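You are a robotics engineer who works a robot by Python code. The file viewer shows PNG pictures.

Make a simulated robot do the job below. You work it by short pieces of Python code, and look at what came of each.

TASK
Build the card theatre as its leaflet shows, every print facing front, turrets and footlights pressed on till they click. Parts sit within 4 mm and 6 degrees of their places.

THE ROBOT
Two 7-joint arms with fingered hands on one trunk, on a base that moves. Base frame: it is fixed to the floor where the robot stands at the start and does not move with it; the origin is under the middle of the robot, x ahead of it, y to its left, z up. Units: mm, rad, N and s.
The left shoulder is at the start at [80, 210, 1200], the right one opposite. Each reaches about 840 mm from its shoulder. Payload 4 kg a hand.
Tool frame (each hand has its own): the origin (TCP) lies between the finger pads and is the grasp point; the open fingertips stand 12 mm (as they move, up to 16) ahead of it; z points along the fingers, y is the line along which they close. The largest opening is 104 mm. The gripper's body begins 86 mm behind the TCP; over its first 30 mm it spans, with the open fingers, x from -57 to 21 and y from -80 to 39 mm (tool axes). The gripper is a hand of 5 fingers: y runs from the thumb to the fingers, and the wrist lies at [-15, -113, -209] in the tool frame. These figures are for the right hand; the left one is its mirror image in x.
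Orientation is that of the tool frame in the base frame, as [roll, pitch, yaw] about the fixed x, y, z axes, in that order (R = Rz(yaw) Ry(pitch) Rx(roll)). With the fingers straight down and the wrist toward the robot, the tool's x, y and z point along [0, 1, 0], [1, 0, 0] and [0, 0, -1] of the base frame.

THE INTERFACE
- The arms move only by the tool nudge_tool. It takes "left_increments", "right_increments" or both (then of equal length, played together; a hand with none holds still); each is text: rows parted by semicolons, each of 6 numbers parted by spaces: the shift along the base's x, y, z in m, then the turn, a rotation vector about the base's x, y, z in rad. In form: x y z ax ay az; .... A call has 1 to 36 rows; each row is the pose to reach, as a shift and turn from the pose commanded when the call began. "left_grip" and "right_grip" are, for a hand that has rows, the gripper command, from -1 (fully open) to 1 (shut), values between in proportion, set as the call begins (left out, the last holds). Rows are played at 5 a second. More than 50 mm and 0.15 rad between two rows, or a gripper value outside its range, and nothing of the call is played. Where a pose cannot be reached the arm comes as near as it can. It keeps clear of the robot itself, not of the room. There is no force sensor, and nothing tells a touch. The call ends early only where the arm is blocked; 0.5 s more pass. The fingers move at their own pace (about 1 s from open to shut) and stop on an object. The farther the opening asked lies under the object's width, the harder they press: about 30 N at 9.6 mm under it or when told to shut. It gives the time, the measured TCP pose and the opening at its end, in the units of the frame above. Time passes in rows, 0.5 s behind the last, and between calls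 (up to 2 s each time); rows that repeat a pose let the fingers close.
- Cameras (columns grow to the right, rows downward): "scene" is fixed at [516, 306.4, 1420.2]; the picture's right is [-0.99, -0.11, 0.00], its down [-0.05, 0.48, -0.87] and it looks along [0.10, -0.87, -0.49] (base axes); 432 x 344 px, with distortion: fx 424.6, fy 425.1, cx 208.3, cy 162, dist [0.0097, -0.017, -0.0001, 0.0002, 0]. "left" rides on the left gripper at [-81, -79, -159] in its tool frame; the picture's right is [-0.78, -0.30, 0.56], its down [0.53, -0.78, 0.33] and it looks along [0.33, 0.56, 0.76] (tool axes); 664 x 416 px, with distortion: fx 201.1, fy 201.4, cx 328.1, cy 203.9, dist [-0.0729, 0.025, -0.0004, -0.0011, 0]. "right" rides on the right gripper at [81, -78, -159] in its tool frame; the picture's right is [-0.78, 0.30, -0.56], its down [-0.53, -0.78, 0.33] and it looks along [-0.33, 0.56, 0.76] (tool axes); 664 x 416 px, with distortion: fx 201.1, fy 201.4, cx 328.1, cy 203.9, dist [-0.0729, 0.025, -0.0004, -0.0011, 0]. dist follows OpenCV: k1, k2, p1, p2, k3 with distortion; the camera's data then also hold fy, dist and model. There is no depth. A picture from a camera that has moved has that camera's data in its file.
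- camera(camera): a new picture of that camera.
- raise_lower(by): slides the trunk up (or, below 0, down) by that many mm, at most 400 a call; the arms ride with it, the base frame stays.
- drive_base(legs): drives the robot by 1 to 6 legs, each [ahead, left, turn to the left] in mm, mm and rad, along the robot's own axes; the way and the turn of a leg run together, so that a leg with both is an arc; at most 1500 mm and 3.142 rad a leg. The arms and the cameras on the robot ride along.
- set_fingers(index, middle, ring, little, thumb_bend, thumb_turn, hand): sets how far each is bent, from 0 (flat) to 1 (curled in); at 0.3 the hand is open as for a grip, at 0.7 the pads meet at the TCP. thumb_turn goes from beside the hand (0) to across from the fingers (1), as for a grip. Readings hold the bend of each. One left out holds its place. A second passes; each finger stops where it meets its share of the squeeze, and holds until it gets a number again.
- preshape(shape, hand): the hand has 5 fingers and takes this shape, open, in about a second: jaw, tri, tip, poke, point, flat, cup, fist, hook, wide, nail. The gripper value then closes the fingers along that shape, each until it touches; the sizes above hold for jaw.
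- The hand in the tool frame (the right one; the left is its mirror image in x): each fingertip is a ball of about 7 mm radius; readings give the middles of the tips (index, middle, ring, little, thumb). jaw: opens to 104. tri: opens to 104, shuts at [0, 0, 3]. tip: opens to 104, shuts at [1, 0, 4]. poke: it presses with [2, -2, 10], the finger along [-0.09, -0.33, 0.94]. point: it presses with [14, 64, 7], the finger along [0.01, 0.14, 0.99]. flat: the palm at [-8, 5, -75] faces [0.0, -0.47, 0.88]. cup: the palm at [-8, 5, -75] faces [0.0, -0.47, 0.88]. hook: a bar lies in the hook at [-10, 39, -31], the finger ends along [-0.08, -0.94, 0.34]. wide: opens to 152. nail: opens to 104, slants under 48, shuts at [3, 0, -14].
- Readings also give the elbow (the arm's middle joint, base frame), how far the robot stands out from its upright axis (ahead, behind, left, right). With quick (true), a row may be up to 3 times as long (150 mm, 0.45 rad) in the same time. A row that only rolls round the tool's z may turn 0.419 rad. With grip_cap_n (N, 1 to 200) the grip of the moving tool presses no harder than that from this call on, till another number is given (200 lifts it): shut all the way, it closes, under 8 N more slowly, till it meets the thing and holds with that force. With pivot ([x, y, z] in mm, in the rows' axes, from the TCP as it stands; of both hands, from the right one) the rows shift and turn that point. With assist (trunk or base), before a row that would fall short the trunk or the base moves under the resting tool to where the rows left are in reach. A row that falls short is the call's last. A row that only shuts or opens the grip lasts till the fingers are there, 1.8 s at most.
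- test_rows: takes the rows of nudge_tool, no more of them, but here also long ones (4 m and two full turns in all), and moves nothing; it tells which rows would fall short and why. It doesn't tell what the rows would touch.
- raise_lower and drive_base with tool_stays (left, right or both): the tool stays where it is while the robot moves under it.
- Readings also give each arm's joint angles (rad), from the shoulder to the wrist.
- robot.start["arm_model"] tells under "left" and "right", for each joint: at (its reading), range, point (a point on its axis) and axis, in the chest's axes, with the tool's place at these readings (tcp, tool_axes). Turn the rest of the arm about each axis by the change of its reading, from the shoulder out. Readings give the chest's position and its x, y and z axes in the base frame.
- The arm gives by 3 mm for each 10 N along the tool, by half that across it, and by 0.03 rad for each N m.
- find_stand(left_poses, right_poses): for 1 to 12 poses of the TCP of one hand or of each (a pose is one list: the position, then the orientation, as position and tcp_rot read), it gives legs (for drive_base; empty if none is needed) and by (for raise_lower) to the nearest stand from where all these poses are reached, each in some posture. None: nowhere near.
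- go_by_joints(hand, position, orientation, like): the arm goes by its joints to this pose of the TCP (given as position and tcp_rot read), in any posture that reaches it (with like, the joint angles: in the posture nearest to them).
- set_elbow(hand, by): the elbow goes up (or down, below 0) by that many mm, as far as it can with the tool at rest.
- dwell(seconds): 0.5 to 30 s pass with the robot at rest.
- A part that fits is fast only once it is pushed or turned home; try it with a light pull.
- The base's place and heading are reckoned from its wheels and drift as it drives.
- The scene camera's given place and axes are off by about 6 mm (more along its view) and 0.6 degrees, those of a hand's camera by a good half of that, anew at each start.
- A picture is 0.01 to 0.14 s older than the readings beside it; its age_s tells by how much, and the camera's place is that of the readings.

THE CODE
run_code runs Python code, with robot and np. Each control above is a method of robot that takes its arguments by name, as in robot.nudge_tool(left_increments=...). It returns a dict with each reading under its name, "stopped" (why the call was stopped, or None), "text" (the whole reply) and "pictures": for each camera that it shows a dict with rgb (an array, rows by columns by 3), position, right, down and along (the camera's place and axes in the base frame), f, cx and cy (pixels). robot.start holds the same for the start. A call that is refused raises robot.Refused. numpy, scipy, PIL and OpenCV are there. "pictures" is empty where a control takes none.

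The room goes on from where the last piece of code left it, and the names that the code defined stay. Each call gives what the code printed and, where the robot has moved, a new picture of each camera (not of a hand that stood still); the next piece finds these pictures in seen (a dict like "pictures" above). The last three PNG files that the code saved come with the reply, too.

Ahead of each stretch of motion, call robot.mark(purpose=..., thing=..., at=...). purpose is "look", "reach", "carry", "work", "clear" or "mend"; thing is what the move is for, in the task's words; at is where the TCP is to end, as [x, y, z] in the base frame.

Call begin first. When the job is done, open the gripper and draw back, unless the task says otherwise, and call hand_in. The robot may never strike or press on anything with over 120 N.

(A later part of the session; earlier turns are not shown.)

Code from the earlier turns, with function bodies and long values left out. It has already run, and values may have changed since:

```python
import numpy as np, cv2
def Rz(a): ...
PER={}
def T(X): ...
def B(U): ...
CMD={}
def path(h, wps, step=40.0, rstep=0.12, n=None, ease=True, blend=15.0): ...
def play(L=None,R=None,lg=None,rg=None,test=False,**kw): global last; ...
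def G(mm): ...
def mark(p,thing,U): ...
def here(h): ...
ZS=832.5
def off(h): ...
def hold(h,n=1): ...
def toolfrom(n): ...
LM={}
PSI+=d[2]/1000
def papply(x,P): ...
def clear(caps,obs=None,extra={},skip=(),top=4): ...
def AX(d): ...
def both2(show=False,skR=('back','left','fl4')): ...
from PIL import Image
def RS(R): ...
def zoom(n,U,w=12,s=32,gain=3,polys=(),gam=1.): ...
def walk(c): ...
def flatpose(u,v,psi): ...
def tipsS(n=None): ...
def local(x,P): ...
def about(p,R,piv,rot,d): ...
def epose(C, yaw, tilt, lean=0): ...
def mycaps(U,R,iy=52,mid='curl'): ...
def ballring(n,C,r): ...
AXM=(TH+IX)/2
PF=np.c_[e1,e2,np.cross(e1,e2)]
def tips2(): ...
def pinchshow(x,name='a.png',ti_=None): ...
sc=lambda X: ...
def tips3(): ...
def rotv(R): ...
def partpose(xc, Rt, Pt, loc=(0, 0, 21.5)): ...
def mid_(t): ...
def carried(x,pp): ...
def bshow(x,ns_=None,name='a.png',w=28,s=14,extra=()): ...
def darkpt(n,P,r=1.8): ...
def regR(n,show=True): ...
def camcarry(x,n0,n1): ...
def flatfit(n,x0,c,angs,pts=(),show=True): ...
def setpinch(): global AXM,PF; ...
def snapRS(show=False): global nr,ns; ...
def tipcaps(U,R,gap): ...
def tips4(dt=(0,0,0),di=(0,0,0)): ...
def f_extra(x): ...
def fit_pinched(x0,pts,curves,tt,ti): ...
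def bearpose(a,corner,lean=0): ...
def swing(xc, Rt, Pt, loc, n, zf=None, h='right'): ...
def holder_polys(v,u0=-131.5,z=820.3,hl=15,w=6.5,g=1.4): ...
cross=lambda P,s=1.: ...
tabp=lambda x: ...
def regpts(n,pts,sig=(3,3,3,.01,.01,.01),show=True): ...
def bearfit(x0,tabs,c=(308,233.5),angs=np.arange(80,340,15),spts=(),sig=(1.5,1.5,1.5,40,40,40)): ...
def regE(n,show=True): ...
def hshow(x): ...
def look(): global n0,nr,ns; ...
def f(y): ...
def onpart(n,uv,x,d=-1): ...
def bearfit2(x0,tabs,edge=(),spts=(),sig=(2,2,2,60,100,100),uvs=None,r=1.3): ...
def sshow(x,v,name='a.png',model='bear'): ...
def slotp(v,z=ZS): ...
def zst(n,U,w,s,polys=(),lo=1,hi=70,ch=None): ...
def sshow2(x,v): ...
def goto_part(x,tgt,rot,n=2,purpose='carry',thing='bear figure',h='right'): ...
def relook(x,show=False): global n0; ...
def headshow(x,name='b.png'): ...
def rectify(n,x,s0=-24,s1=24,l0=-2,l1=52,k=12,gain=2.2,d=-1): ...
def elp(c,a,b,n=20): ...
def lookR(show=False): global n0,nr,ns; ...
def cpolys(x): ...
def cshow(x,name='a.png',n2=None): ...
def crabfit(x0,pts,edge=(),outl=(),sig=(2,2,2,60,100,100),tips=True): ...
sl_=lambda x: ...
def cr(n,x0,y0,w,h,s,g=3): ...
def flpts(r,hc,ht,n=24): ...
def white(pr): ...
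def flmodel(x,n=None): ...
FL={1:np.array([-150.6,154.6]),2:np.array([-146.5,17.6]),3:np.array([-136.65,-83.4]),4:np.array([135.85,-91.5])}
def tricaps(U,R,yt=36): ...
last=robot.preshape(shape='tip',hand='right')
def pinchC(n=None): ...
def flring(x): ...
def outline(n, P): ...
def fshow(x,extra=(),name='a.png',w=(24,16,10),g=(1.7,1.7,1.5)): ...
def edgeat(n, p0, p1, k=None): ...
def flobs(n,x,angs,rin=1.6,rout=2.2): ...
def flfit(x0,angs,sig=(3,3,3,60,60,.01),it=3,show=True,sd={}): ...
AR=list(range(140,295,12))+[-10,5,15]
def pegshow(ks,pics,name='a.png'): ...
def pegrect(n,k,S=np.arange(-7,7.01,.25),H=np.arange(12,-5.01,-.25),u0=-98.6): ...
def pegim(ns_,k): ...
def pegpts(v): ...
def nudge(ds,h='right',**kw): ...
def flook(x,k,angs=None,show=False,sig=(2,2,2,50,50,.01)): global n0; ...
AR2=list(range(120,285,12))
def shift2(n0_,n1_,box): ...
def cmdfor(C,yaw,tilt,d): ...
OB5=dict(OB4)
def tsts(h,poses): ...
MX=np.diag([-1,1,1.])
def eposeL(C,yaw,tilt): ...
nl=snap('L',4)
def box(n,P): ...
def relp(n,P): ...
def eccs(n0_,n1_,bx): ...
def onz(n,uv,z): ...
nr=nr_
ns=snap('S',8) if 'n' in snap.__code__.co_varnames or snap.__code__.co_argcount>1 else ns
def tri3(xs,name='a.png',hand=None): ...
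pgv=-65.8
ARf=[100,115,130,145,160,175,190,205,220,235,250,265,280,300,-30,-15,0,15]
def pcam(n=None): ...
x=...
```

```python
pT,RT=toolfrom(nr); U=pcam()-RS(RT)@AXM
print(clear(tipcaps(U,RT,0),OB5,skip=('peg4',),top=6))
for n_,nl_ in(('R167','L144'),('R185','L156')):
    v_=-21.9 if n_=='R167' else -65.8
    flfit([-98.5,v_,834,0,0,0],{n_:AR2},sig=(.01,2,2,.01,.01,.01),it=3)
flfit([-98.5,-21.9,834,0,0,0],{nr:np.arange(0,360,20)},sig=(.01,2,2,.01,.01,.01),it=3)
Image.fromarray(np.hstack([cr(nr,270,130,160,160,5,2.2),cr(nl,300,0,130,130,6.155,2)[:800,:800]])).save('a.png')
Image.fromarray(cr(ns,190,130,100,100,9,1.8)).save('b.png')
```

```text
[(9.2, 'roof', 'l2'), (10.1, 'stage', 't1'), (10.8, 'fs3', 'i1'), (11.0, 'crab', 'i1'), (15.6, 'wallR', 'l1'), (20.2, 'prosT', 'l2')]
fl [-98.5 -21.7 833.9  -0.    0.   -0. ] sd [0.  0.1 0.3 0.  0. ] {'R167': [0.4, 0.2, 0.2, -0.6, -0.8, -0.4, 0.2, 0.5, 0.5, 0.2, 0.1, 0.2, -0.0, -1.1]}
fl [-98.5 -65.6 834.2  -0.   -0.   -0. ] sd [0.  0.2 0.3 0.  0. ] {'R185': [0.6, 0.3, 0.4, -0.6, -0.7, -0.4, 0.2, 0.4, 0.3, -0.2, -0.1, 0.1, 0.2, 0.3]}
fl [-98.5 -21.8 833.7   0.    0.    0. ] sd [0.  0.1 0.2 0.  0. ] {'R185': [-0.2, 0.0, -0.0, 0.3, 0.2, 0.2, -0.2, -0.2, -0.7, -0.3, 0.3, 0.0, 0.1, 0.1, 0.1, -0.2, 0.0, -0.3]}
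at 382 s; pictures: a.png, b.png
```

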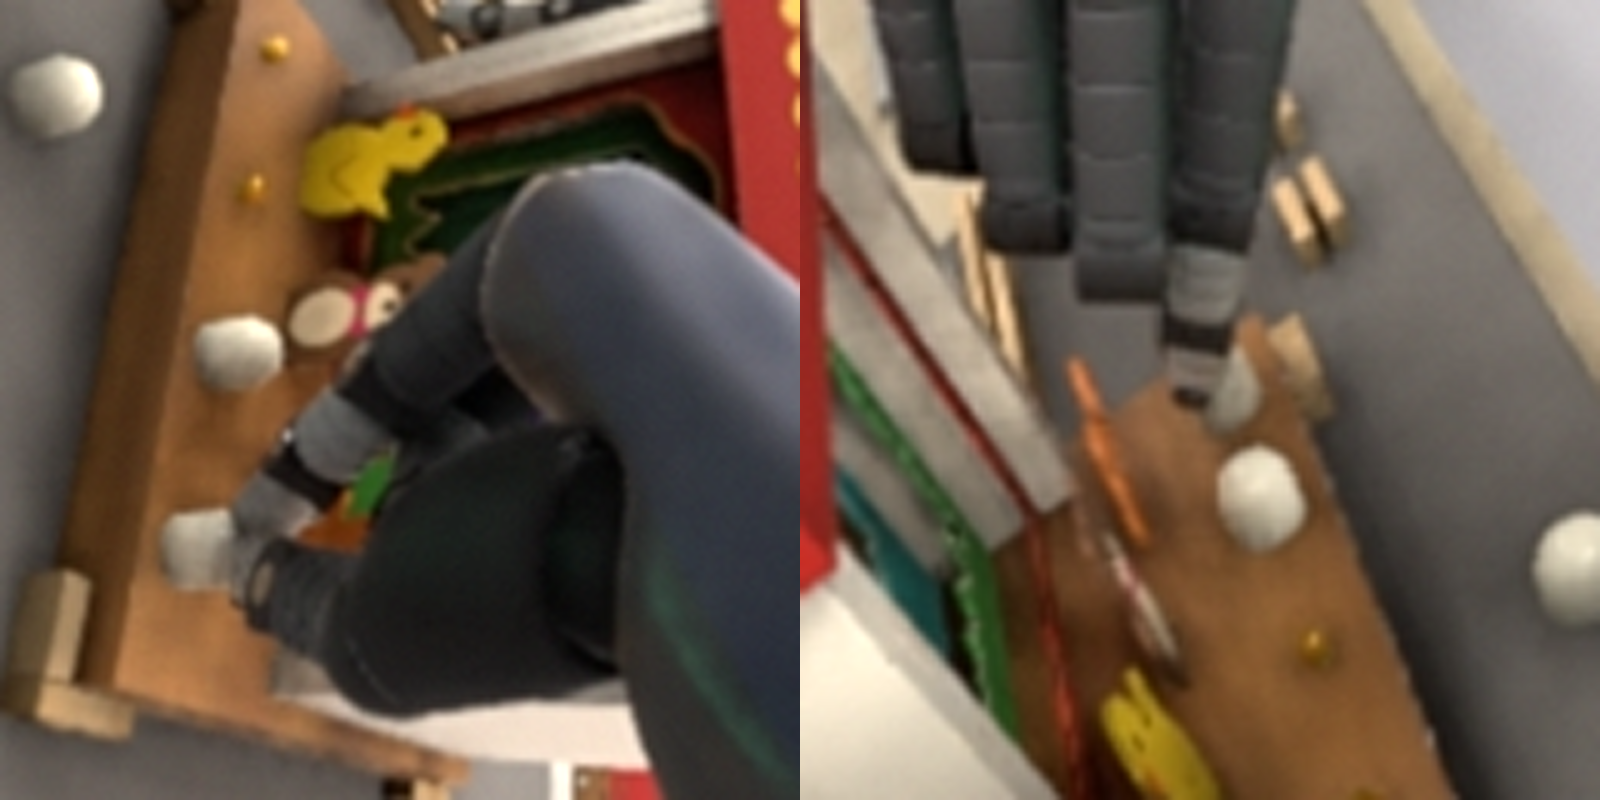

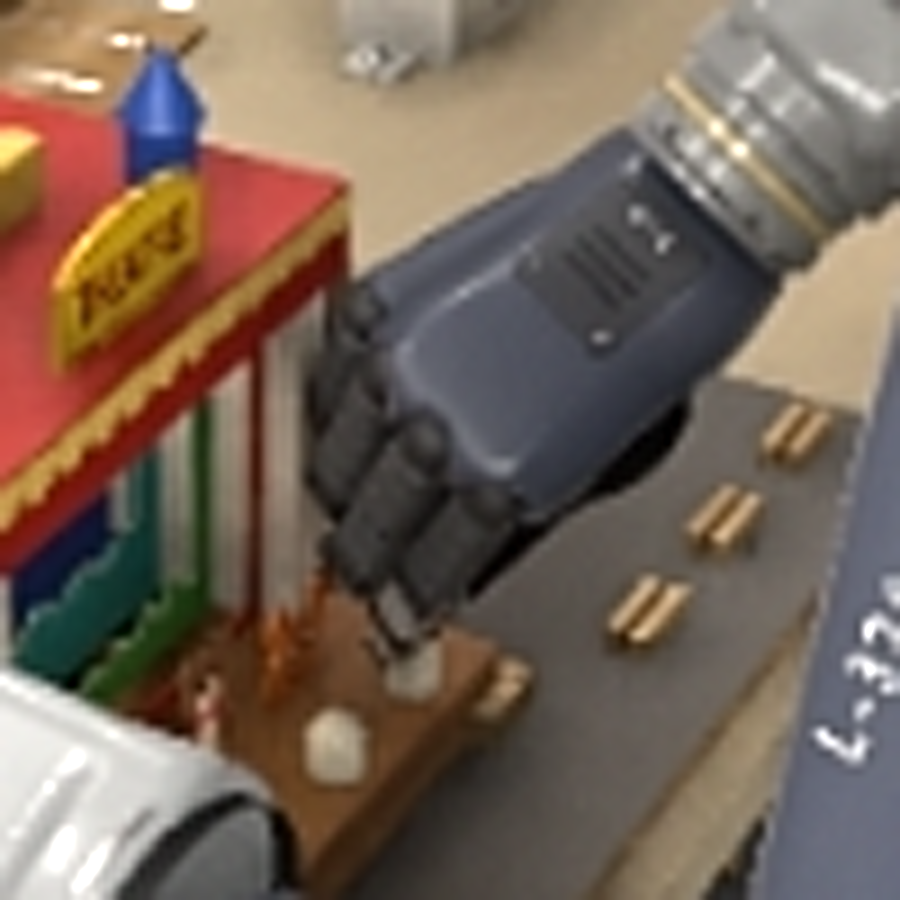

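```python
mark('reach','footlight',here('right')+[0,0,2.4])
nudge([(0,0,6),(0,0,12)])
nudge([(0,0,0),(0,0.3,-5),(0,0.5,-9.5)],rg=G(22))
n0=nr; both2(); print(pcam().round(1))
x=flfit([-98.5,-65.8,834,0,0,0],{nr:AR},sig=(.01,2,2,.01,.01,.01),it=3); print(box(nr,x[:3]).round(1)); tri3(x)
```

```text
t 383.1 chest z 1290.1
right at [-101.16  -67.76  855.6 ] off [-0.54  1.16  4.17] rot off [-5.63  1.01 -2.98] gap 0.0 q [-0.02 -0.3  -0.13  1.92 -2.59  1.01  1.66] elb [-503. -213. 1010.]
t 384.8 chest z 1290.6
right at [-101.82  -67.51  844.1 ] off [-1.2   0.91  2.17] rot off [-7.03 -0.67 -5.41] gap 23.3 q [-0.02 -0.3  -0.13  1.88 -2.58  0.99  1.64] elb [-503. -213. 1010.]
pic L157
pic R186
pic S141
[-98.5 -67.1 843.7]
fl [-98.5 -66.4 834.8  -0.    0.   -0. ] sd [0.  0.2 0.3 0.  0. ] {'R186': [0.7, -0.3, -0.6, 0.1, -0.6, -0.6, -0.3, -0.4, -0.1, 0.2, 0.4, 0.3, -0.1, -0.6, -0.7, -0.6]}
[310.1 329.4 229.9 245.7]
at 385 s; pictures: scene, right, a.png
```

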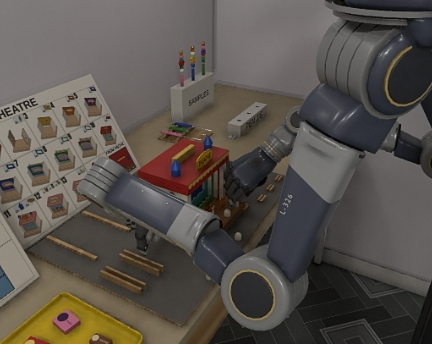

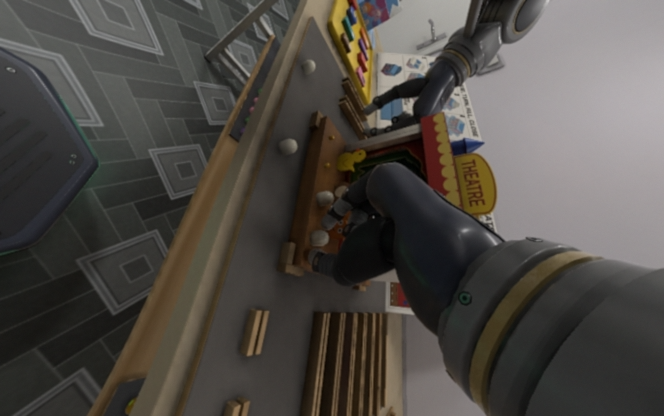

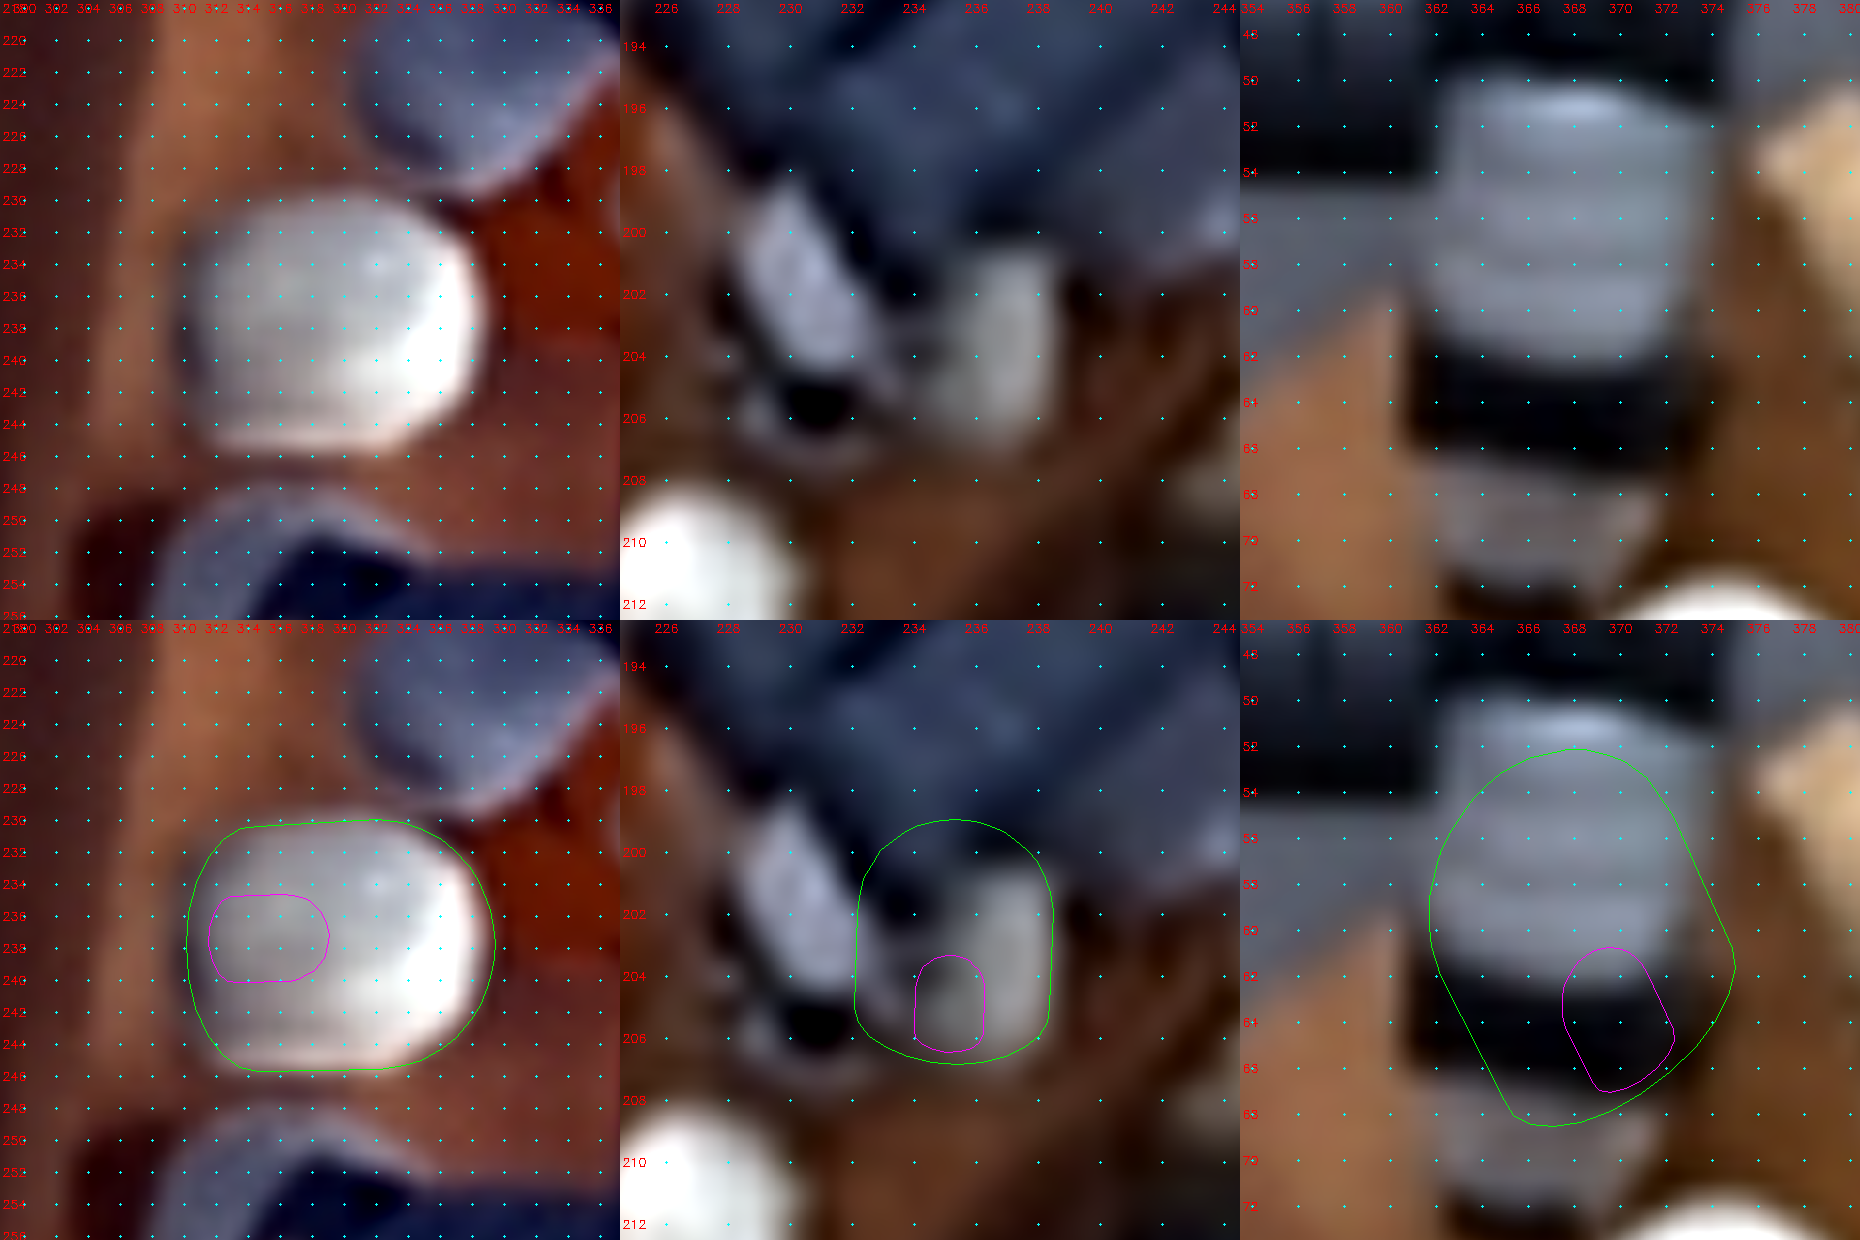

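```python
nudge([(0,0.7,-1.3)])
play(R=hold('right'),rg=1,grip_cap_n=12)
both2(); a_=(nl,nr,ns); print(pcam().round(1),last['right_fingertips'][0],last['right_fingertips'][4]); x1=flfit([-98.5,-65.8,834,0,0,0],{nr:AR},sig=(.01,2,2,.01,.01,.01),it=3)
mark('work','footlight',here('right')+[0,0,3])
nudge([(0,0,3)])
both2(); print(pcam().round(1),last['right_fingertips'][0],last['right_fingertips'][4]); x2=flfit([-98.5,-65.8,834,0,0,0],{nr:AR},sig=(.01,2,2,.01,.01,.01),it=3)
print('fl',shift2(a_[1],nr,(306,228,320,244)),'neighbour',shift2(a_[1],nr,(313,188,333,208)),'block',shift2(a_[1],nr,(275,238,305,280)))
Image.fromarray(np.vstack([np.hstack([cr(n_,285,185,70,85,9,2.4) for n_ in(a_[1],nr)]),np.hstack([cr(n_,220,188,30,25,21,2.4) for n_ in(a_[2],ns)])])).save('a.png')
```

```text
t 388.2 chest z 1290.6
right at [-101.46  -67.35  843.9 ] off [-0.83  0.38  3.27] rot off [-9.31 -2.12 -4.27] gap 23.3 q [-0.03 -0.3  -0.13  1.88 -2.59  0.98  1.64] elb [-502. -214. 1012.]
t 389.9 chest z 1290.6
right at [-100.38  -67.3   843.4 ] off [0.24 0.42 2.77] rot off [-5.89  0.04 -0.98] gap 8.5 q [-0.03 -0.3  -0.13  1.88 -2.58  0.98  1.64] elb [-502. -214. 1012.]
pic L158
pic R187
pic S142
[-98.5 -65.6 842.6] [0.8, 11.4, 3.2] [-2.6, -13.5, 2.5]
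fl [-98.5 -66.6 835.2   0.    0.   -0. ] sd [0.  0.2 0.2 0.  0. ] {'R187': [1.2, -0.4, -0.2, -0.0, -0.3, -0.4, -0.5, -0.3, 0.2, 0.2, 0.2, 0.1, -0.3, -0.7, -1.0, -0.9]}
t 390.7 chest z 1289.5
right at [-100.38  -67.3   844.2 ] off [0.24 0.42 0.57] rot off [-5.97  3.17 -0.4 ] gap 7.4 q [-0.03 -0.3  -0.13  1.88 -2.58  0.99  1.65] elb [-502. -214. 1012.]
pic L159
pic R188
pic S143
[-98.3 -65.7 843.5] [1.3, 11.0, 5.3] [-0.7, -12.9, 2.9]
fl [-98.5 -66.7 835.4   0.    0.   -0. ] sd [0.  0.2 0.2 0.  0. ] {'R188': [1.2, -0.2, -0.5, -0.1, -0.5, -0.2, -0.2, -0.1, 0.2, 0.3, 0.2, -0.0, -0.5, -1.0, -1.1, -1.0]}
fl [-0.75  0.12] neighbour [-0.44  0.29] block [-0.84 -0.09]
at 391 s; pictures: scene, right, a.png
```

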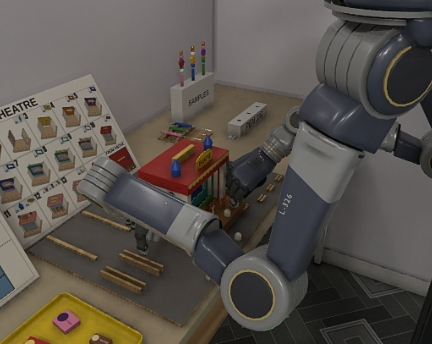

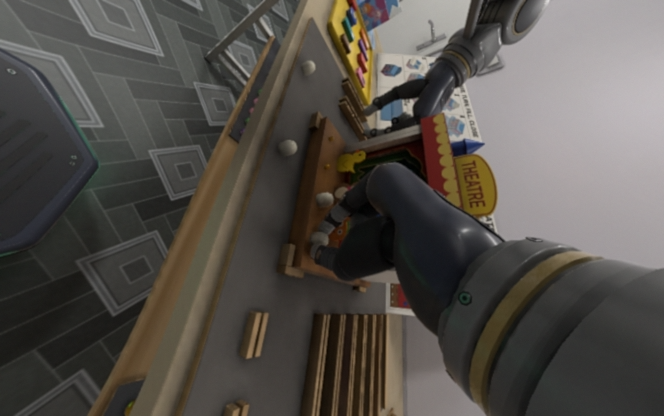

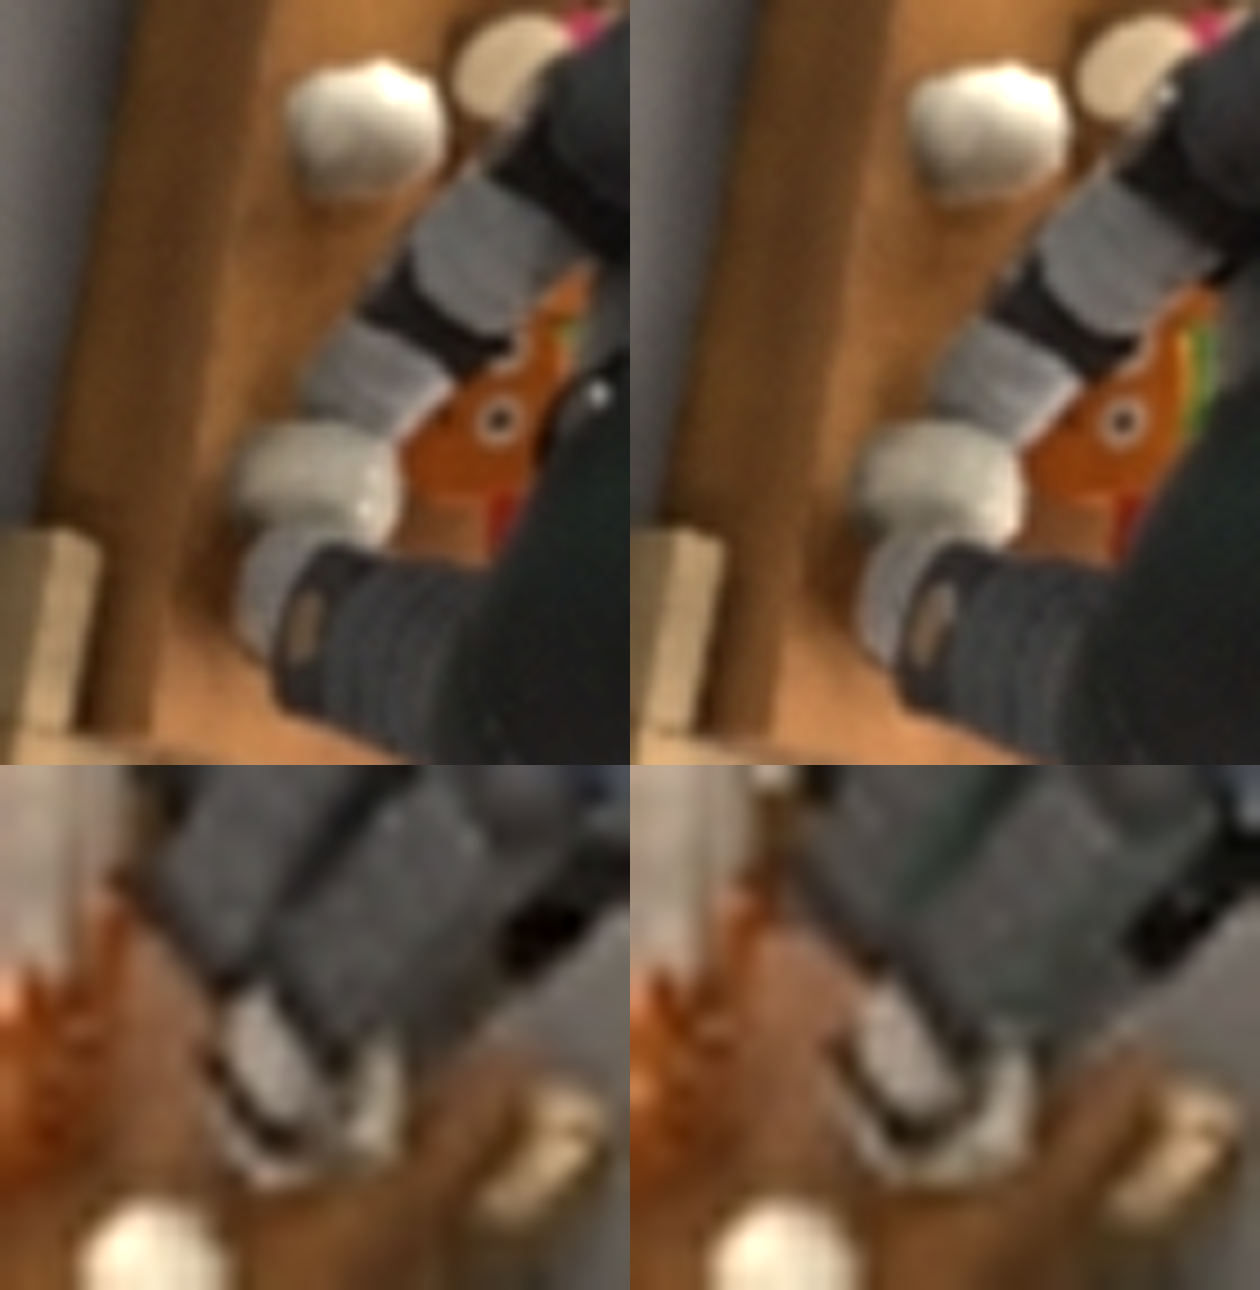

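```python
flfit([-98.5,-21.9,834,0,0,0],{nr:np.arange(0,360,20)},sig=(.01,2,2,.01,.01,.01),it=3)
OB5['fs4']=([-106,-74,833],[-91,-58,850]); OB5['blockL']=([-120,76,811],[-90,103,822]); OB5['rackL']=([-75,125,811],[170,300,828])
OB5['fl1']=([-158.5,147,811],[-143,162.5,828]); OB5['fl2']=([-154.5,10,811],[-139,25.5,828])
def tipcapsL(U,R,gap): return tipcaps(U,Rz(PSI)@RS(R)@MX,gap)
AXL=MX@AXM
print(here('left'),off('left'),PER[nl].round(4),AXM,PF.round(3))
UL0=here('left'); RL0=CMD['left'][1]
print('preshape',clear(tipcapsL(UL0,RL0,104),OB5))
WPL=[((-95,166,866),75,14),((-146,110,868),75,26),((-147,40,858),75,26),((-146.5,17.6,838),75,26)]
WL=[eposeL(*w) for w in WPL]
PL=path('left',WL,step=36,rstep=.1,blend=20); print(len(PL))
for k,(p,R) in enumerate(PL): print((T(p)+RS(R)@AXL).round(0),clear(tipcapsL(T(p),R,max(24,104-22*k)),OB5,skip=('table',),top=3))
print(tsts('left',[(T(p),R) for p,R in PL]))
UR0=here('right'); RR0=CMD['right'][1]
WR=[(UR0+[-1,0,22],RR0),(UR0+[-6,-30,28],RR0),(UR0+[0,-66,26],RR0)]
PR=path('right',WR,step=20,blend=8); print(len(PR))
for p,R in PR: print(T(p).round(0),clear(tipcaps(T(p)+[3,1.5,1.5],R,22),OB5,skip=('peg4',),top=3))
print(tsts('right',[(T(p),R) for p,R in PR]))
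```

```text
fl [-98.5 -22.6 833.4  -0.   -0.   -0. ] sd [0.  0.2 0.2 0.  0. ] {'R188': [0.0, 0.2, -0.0, 0.4, 0.2, 0.2, 0.2, 0.9, 0.7, -0.4, 0.2, 0.1, 0.4, 0.3, 0.4, 0.1, 0.5, -0.1]}
[-15. 168. 850.] [-1.75  0.69  2.8 ] [ 0.36 -0.21 -0.25  0.    0.   -0.  ] [ 0.8 -0.3  3.2] [[ 1.    0.    0.  ]
 [ 0.    1.   -0.01]
 [ 0.    0.01  1.  ]]
preshape [(11.3, 'rackL', 't1'), (13.9, 'stage', 'i1'), (14.7, 'wallL', 'i1'), (27.9, 'mat', 't1')]
9
[-32. 168. 851.] [(14.1, 'wallL', 'i1'), (15.0, 'rackL', 't1'), (16.4, 'stage', 'i1')]
[-63. 167. 858.] [(20.5, 'wallL', 'i2'), (22.4, 'rackL', 't1'), (28.3, 'roof', 'i3')]
[-95. 166. 866.] [(32.5, 'rackL', 'i1'), (36.6, 'roof', 'r2'), (38.2, 'wallL', 'i1')]
[-118.  140.  867.] [(30.6, 'roof', 'l2'), (32.5, 'stage', 'i1'), (35.0, 'fl1', 't1')]
[-142.  115.  868.] [(34.3, 'fl1', 't1'), (36.2, 'stage', 'i1'), (41.8, 'blockL', 'i1')]
[-146.   82.  864.] [(36.2, 'stage', 'i1'), (40.5, 'peg1', 'i1'), (42.0, 'blockL', 'i1')]
[-147.   47.  859.] [(24.0, 'fl2', 'i1'), (33.1, 'stage', 'i1'), (38.6, 'peg2', 'i1')]
[-147.   27.  846.] [(11.3, 'fl2', 'i1'), (26.1, 'stage', 'i1'), (27.0, 'mat', 't1')]
[-146.   18.  838.] [(6.8, 'fl2', 't1'), (18.8, 'mat', 't1'), (23.5, 'stage', 'i1')]
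every row is in reach
6
[-101.  -68.  853.] [(2.3, 'fs4', 't1'), (7.6, 'fs3', 'i1'), (8.4, 'roof', 'l2')]
[-103.  -75.  867.] [(7.0, 'roof', 'l2'), (9.6, 'fs4', 'i1'), (10.9, 'crab', 'i1')]
[-106.  -94.  871.] [(9.3, 'roof', 'l2'), (12.4, 'wallR', 'l1'), (13.2, 'fs4', 'i1')]
[-104. -113.  871.] [(8.6, 'roof', 'l2'), (14.0, 'wallR', 'l1'), (21.2, 'fs4', 'i1')]
[-102. -127.  870.] [(15.3, 'roof', 'l2'), (21.3, 'wallR', 'r1'), (30.1, 'fs4', 'i1')]
[-101. -134.  870.] [(19.8, 'roof', 'l2'), (24.9, 'wallR', 'r1'), (34.1, 'stage', 'i1')]
every row is in reach
at 391 s; pictures: scene
```

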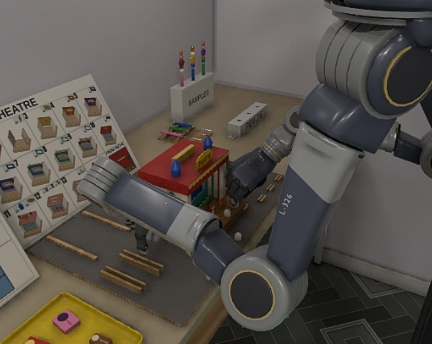

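```python
mark('clear','footlight',UR0+[-4,-22,27])
nudge([(0,0,-1),(0,0,10),(-1,-2,22),(-4,-22,27)],rg=G(22))
both2(True)
for v_ in(-21.9,-65.8):
    x=flfit([-98.5,v_,834,0,0,0],{nr:np.arange(0,360,20),nl:np.arange(0,360,24) if v_>-30 else [-60,-40,-20,0,20,40,60,120,150,180,210],ns:np.arange(0,360,30) if v_>-30 else [0,30,60,90,120,150,180]},sig=(2,2,2,.01,.01,.01),sd={'S':.6},it=3)
    if v_>-30: x3=x
x4=x
Image.fromarray(np.hstack([zst(n,(-98.5,-44,840),w,s,[outline(n,flring(np.r_[-98.5,v_,833.6,0,0,0])) for v_ in(-21.9,-65.8)],lo=1,hi=99.5)[:660,:660] for n,w,s in((nr,30,11),(ns,15,22),(nl,22,15))])).save('a.png')
```

```text
t 392.0 chest z 1290.2
right at [-105.46  -88.67  871.8 ] off [-0.84  1.06  1.17] rot off [-7.11  2.45 -1.83] gap 23.8 q [-0.   -0.31 -0.07  1.99 -2.55  1.1   1.62] elb [-506. -212. 1011.]
pic L160
pic R189
pic S144
L160 per [ 0.45 -0.18 -0.38  0.39  1.15 -0.6 ] fl1:2/0.7 fl2:2/0.4 peg1:2/0.2 peg2:2/0.4 front:8/0.3 left:3/0.5
R189 per [ 1.29  1.59  0.67 -4.21  2.95 -0.3 ] fl1:2/1.4 fl2:2/0.9 peg1:2/0.1 peg2:2/0.4 front:8/0.2 right:1/0.1
fl [-98.  -21.4 833.3   0.    0.    0. ] sd [0.1 0.1 0.2 0.  0. ] {'R189': [0.0, 0.4, -0.0, -0.1, -0.2, -0.0, -0.4, 0.7, 0.8, -0.4, -0.2, 0.1, 0.0, 0.1, 0.1, -0.2, -0.0, -0.1], 'L160': [-0.3, -0.3, -0.0, -0.1, -0.4, -0.1, -0.2, 0.1, -0.3, -0.0, -0.2, -0.2, -0.4, -0.2, -0.1], 'S144': [0.1, 0.1, -0.2, -0.6, -0.7, -0.5, -0.4, -0.2, -0.1, 0.2, 0.3, 0.2]}
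fl [-97.9 -65.6 833.4   0.   -0.   -0. ] sd [0.2 0.1 0.2 0.  0. ] {'R189': [-0.1, 0.1, -0.1, -0.1, 0.2, 0.1, 0.1, -0.3, 0.4, 0.3, -0.6, 0.1, 0.3, 0.2, 0.1, 0.0, -0.0, -0.1], 'L160': [-0.4, -0.3, -0.3, -0.4, -0.4, -0.2, -0.0, -0.4, -0.3, -0.5, -0.1], 'S144': [0.2, -0.0, -0.2, -0.4, -0.9, -0.5, -0.7]}
at 392 s; pictures: scene, right, a.png
```

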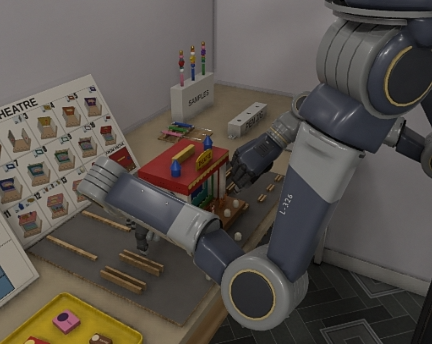

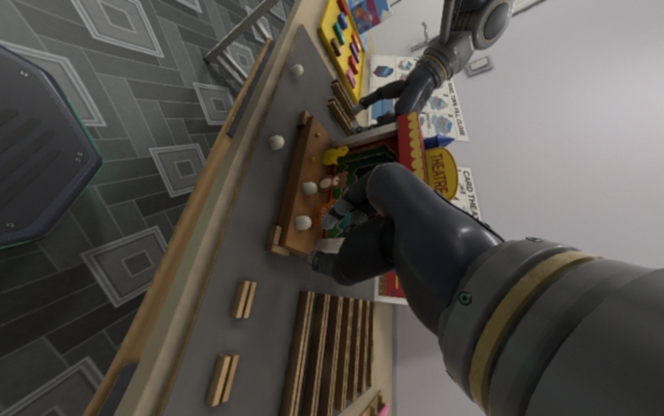

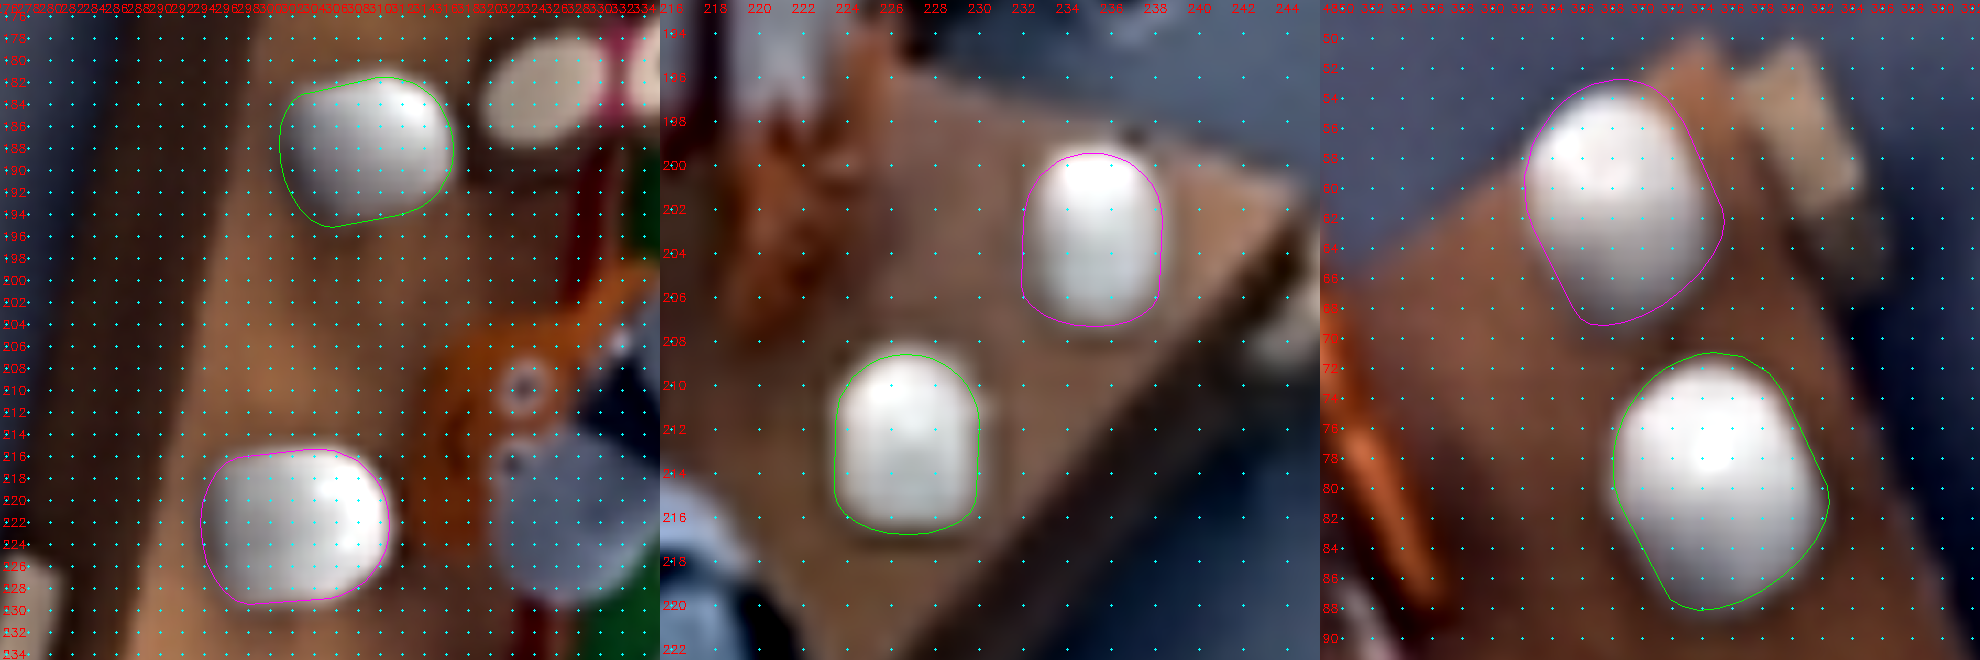

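```python
FX={}
for k in(2,1):
    FX[k]=flfit([*FL[k],811.6,0,0,0],{nr:np.arange(0,360,20),nl:np.arange(0,360,20),**({ns:np.arange(0,360,30)} if k==2 else {})},sig=(2,2,.5,.01,.01,.01),sd={'S':.6},it=3)
Image.fromarray(np.vstack([np.hstack([zst(n,papply(FX[k],(0,0,7)),w,s,[outline(n,flring(FX[k]))],lo=1,hi=99.5)[:480,:480] for n,w,s in((nr,12,20),(ns,8,30),(nl,16,15))]) for k in(2,1)])).save('a.png')
pegshow([1,2],[nr,nl],'b.png')
```

```text
fl [-146.3   18.5  811.9   -0.     0.    -0. ] sd [0.1 0.2 0.2 0.  0. ] {'R189': [-0.5, -0.4, -0.3, -0.1, -0.1, -0.2, -0.1, -0.5, -1.1, -0.9, -0.2, 0.2, 0.2, 0.2, -0.2, -0.2, -0.2, -0.3], 'L160': [-0.5, -0.7, -0.6, -0.3, -0.5, -0.9, -0.8, -0.3, 0.0, -0.0, -0.2, -0.0, -0.2, -0.3, -0.3, -0.7, -0.4, -0.6], 'S144': [0.3, 0.3, -0.4, -0.6, -0.6, -0.8, -0.6, -0.4, -0.2, 0.1, 0.2, 0.3]}
fl [-150.4  154.2  811.4   -0.     0.    -0. ] sd [0.1 0.1 0.2 0.  0. ] {'R189': [0.4, 0.0, -0.1, -0.2, -0.0, -0.2, -0.7, 1.2, 1.4, 1.4, 0.3, 0.3, 0.4, 0.4, 0.1, 0.3, 0.4, 0.1], 'L160': [-0.4, -0.3, -0.2, -0.2, -0.1, -0.0, -0.5, -0.4, -0.2, -0.0, 0.0, 0.0, 0.0, -0.2, -0.5, -0.6, -0.5, -0.4]}
at 392 s; pictures: a.png, b.png
```

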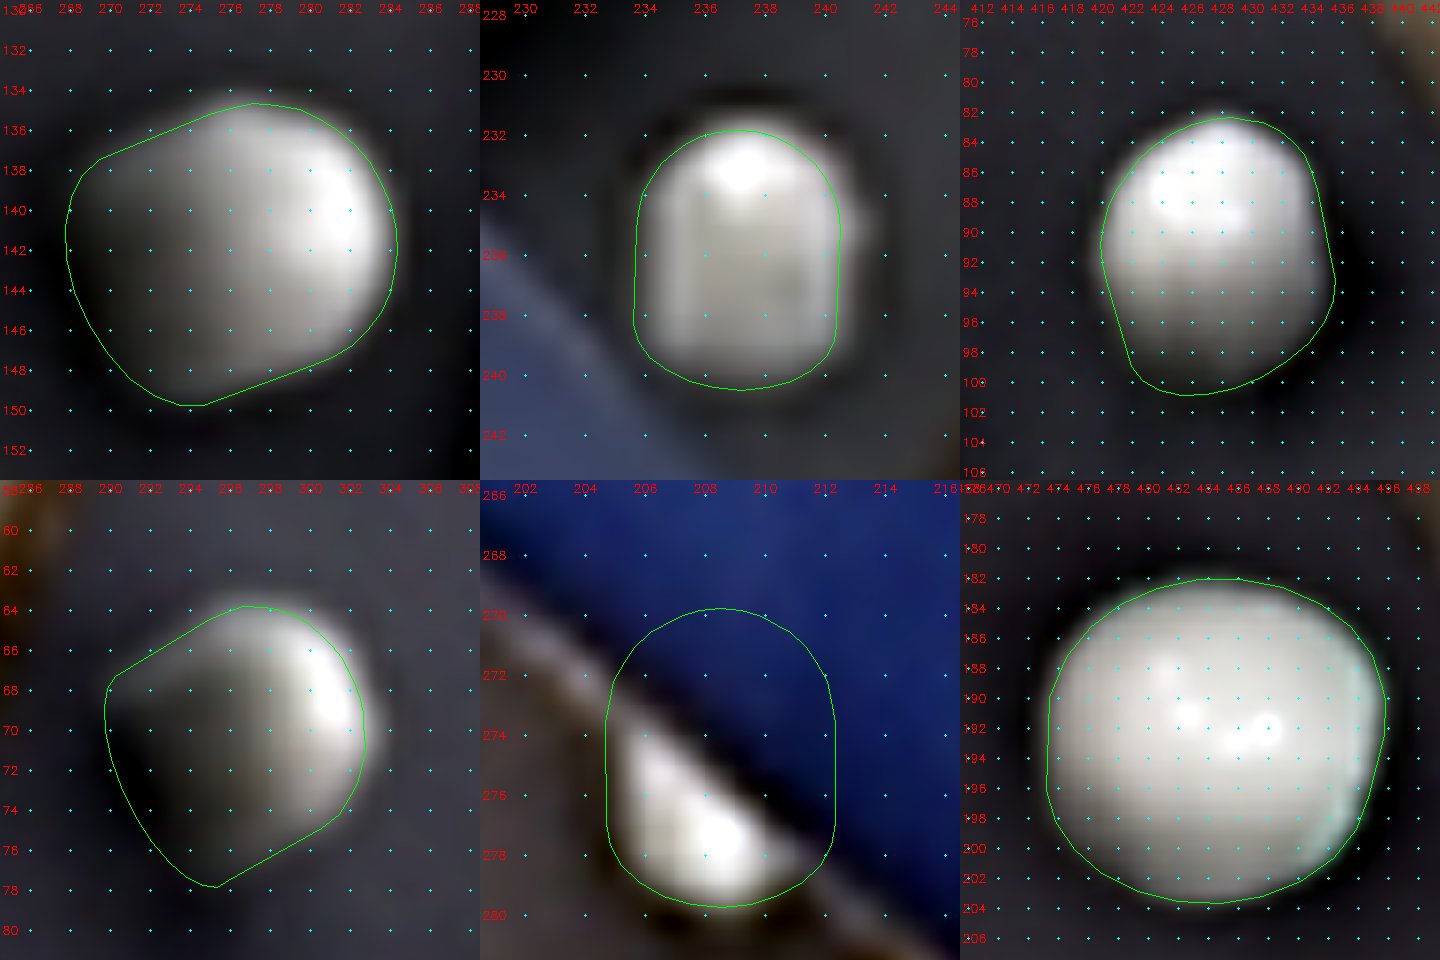

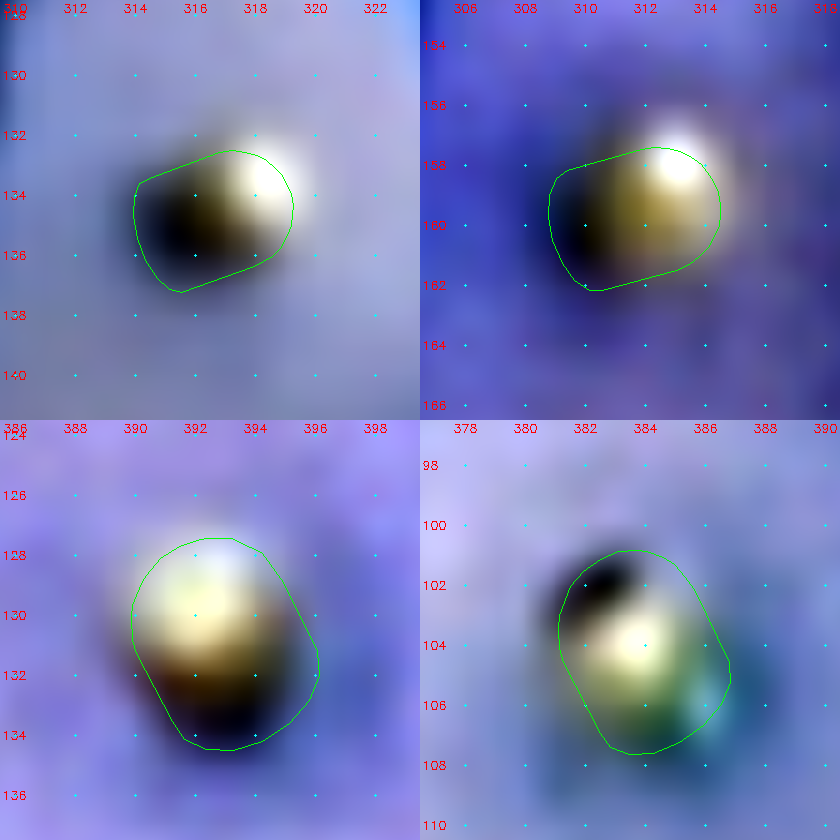

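```python
FL[2]=(-146.3,18.3); FL[1]=(-150.4,154.3)
WPL=[((-95,166,866),75,14),((-146,110,868),75,26),((-146,40,856),75,26),((-145.5,18,834.5),75,26)]
WL=[eposeL(*w) for w in WPL]
mark('reach','footlight',WL[-1][0])
r_=robot.preshape(shape='tip',hand='left'); print(r_['left_fingertips'])
PL=path('left',WL,step=34,rstep=.1,blend=20)
pl=T(PL[-1][0]); pm=T(PL[-2][0]); PL=PL[:-1]+[(B(pl+(pm-pl)*.3+[0,0,1]),PL[-1][1]),PL[-1]]
UR0=here('right'); PR=[(B(UR0+np.array([2,-40,-2.])*min(1,(k+1)/4)),RR0) for k in range(len(PL))]
print(len(PL),T(PR[-1][0]))
play(L=PL,R=PR,lg=G(24))
print(last['left_fingertips'])
LM['fs4']=(np.array([-98.3,-65.7,842.]),'fl'); f2=LM.pop('fl2')
both2(True)
Image.fromarray(np.hstack([cr(nl,295,195,80,80,8,2),zoom(nr,(-146,18,828),w=32,s=10,gain=1.8)[:640,:640],zoom(ns,(-146,18,828),w=20,s=16,gain=1.6)[:640,:640]])).save('b.png')
```

```text
[[-0.7, 56.2, 2.2], [8.6, -2.8, -44.2], [24.7, -7.1, -55.3], [35.9, -8.3, -62.3], [0.0, -58.8, 1.6]]
11 [-102.63 -129.72  868.63]
t 397.3 chest z 1289.3
left at [-147.21   17.78  839.9 ] off [-1.12  0.2   2.17] rot off [-2.12  4.39 -1.46] gap 21.4 q [ 0.43 -0.53 -0.62  1.93  0.27 -0.91 -1.53] elb [-548.  152. 1040.]
right at [-103.36 -128.19  869.3 ] off [-0.74  1.54  0.67] rot off [-7.11  2.45 -1.83] gap 23.8 q [ 0.04 -0.3   0.06  1.97 -2.44  1.2   1.48] elb [-504. -207. 1010.]
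[[0.0, 19.0, 3.9], [9.3, -4.1, -47.1], [24.7, -7.1, -55.3], [35.9, -8.0, -61.1], [-0.1, -20.3, 3.0]]
pic L161
pic R190
pic S145
L161 per [-0.02  0.17 -0.11 -0.46 -0.05 -0.01] left:3/0.0
R190 per [ 1.91  0.98  0.59 -2.94  4.38  0.59] fl1:2/0.7 peg2:2/0.1 front:6/0.4
at 397 s; pictures: scene, right, left, b.png
```

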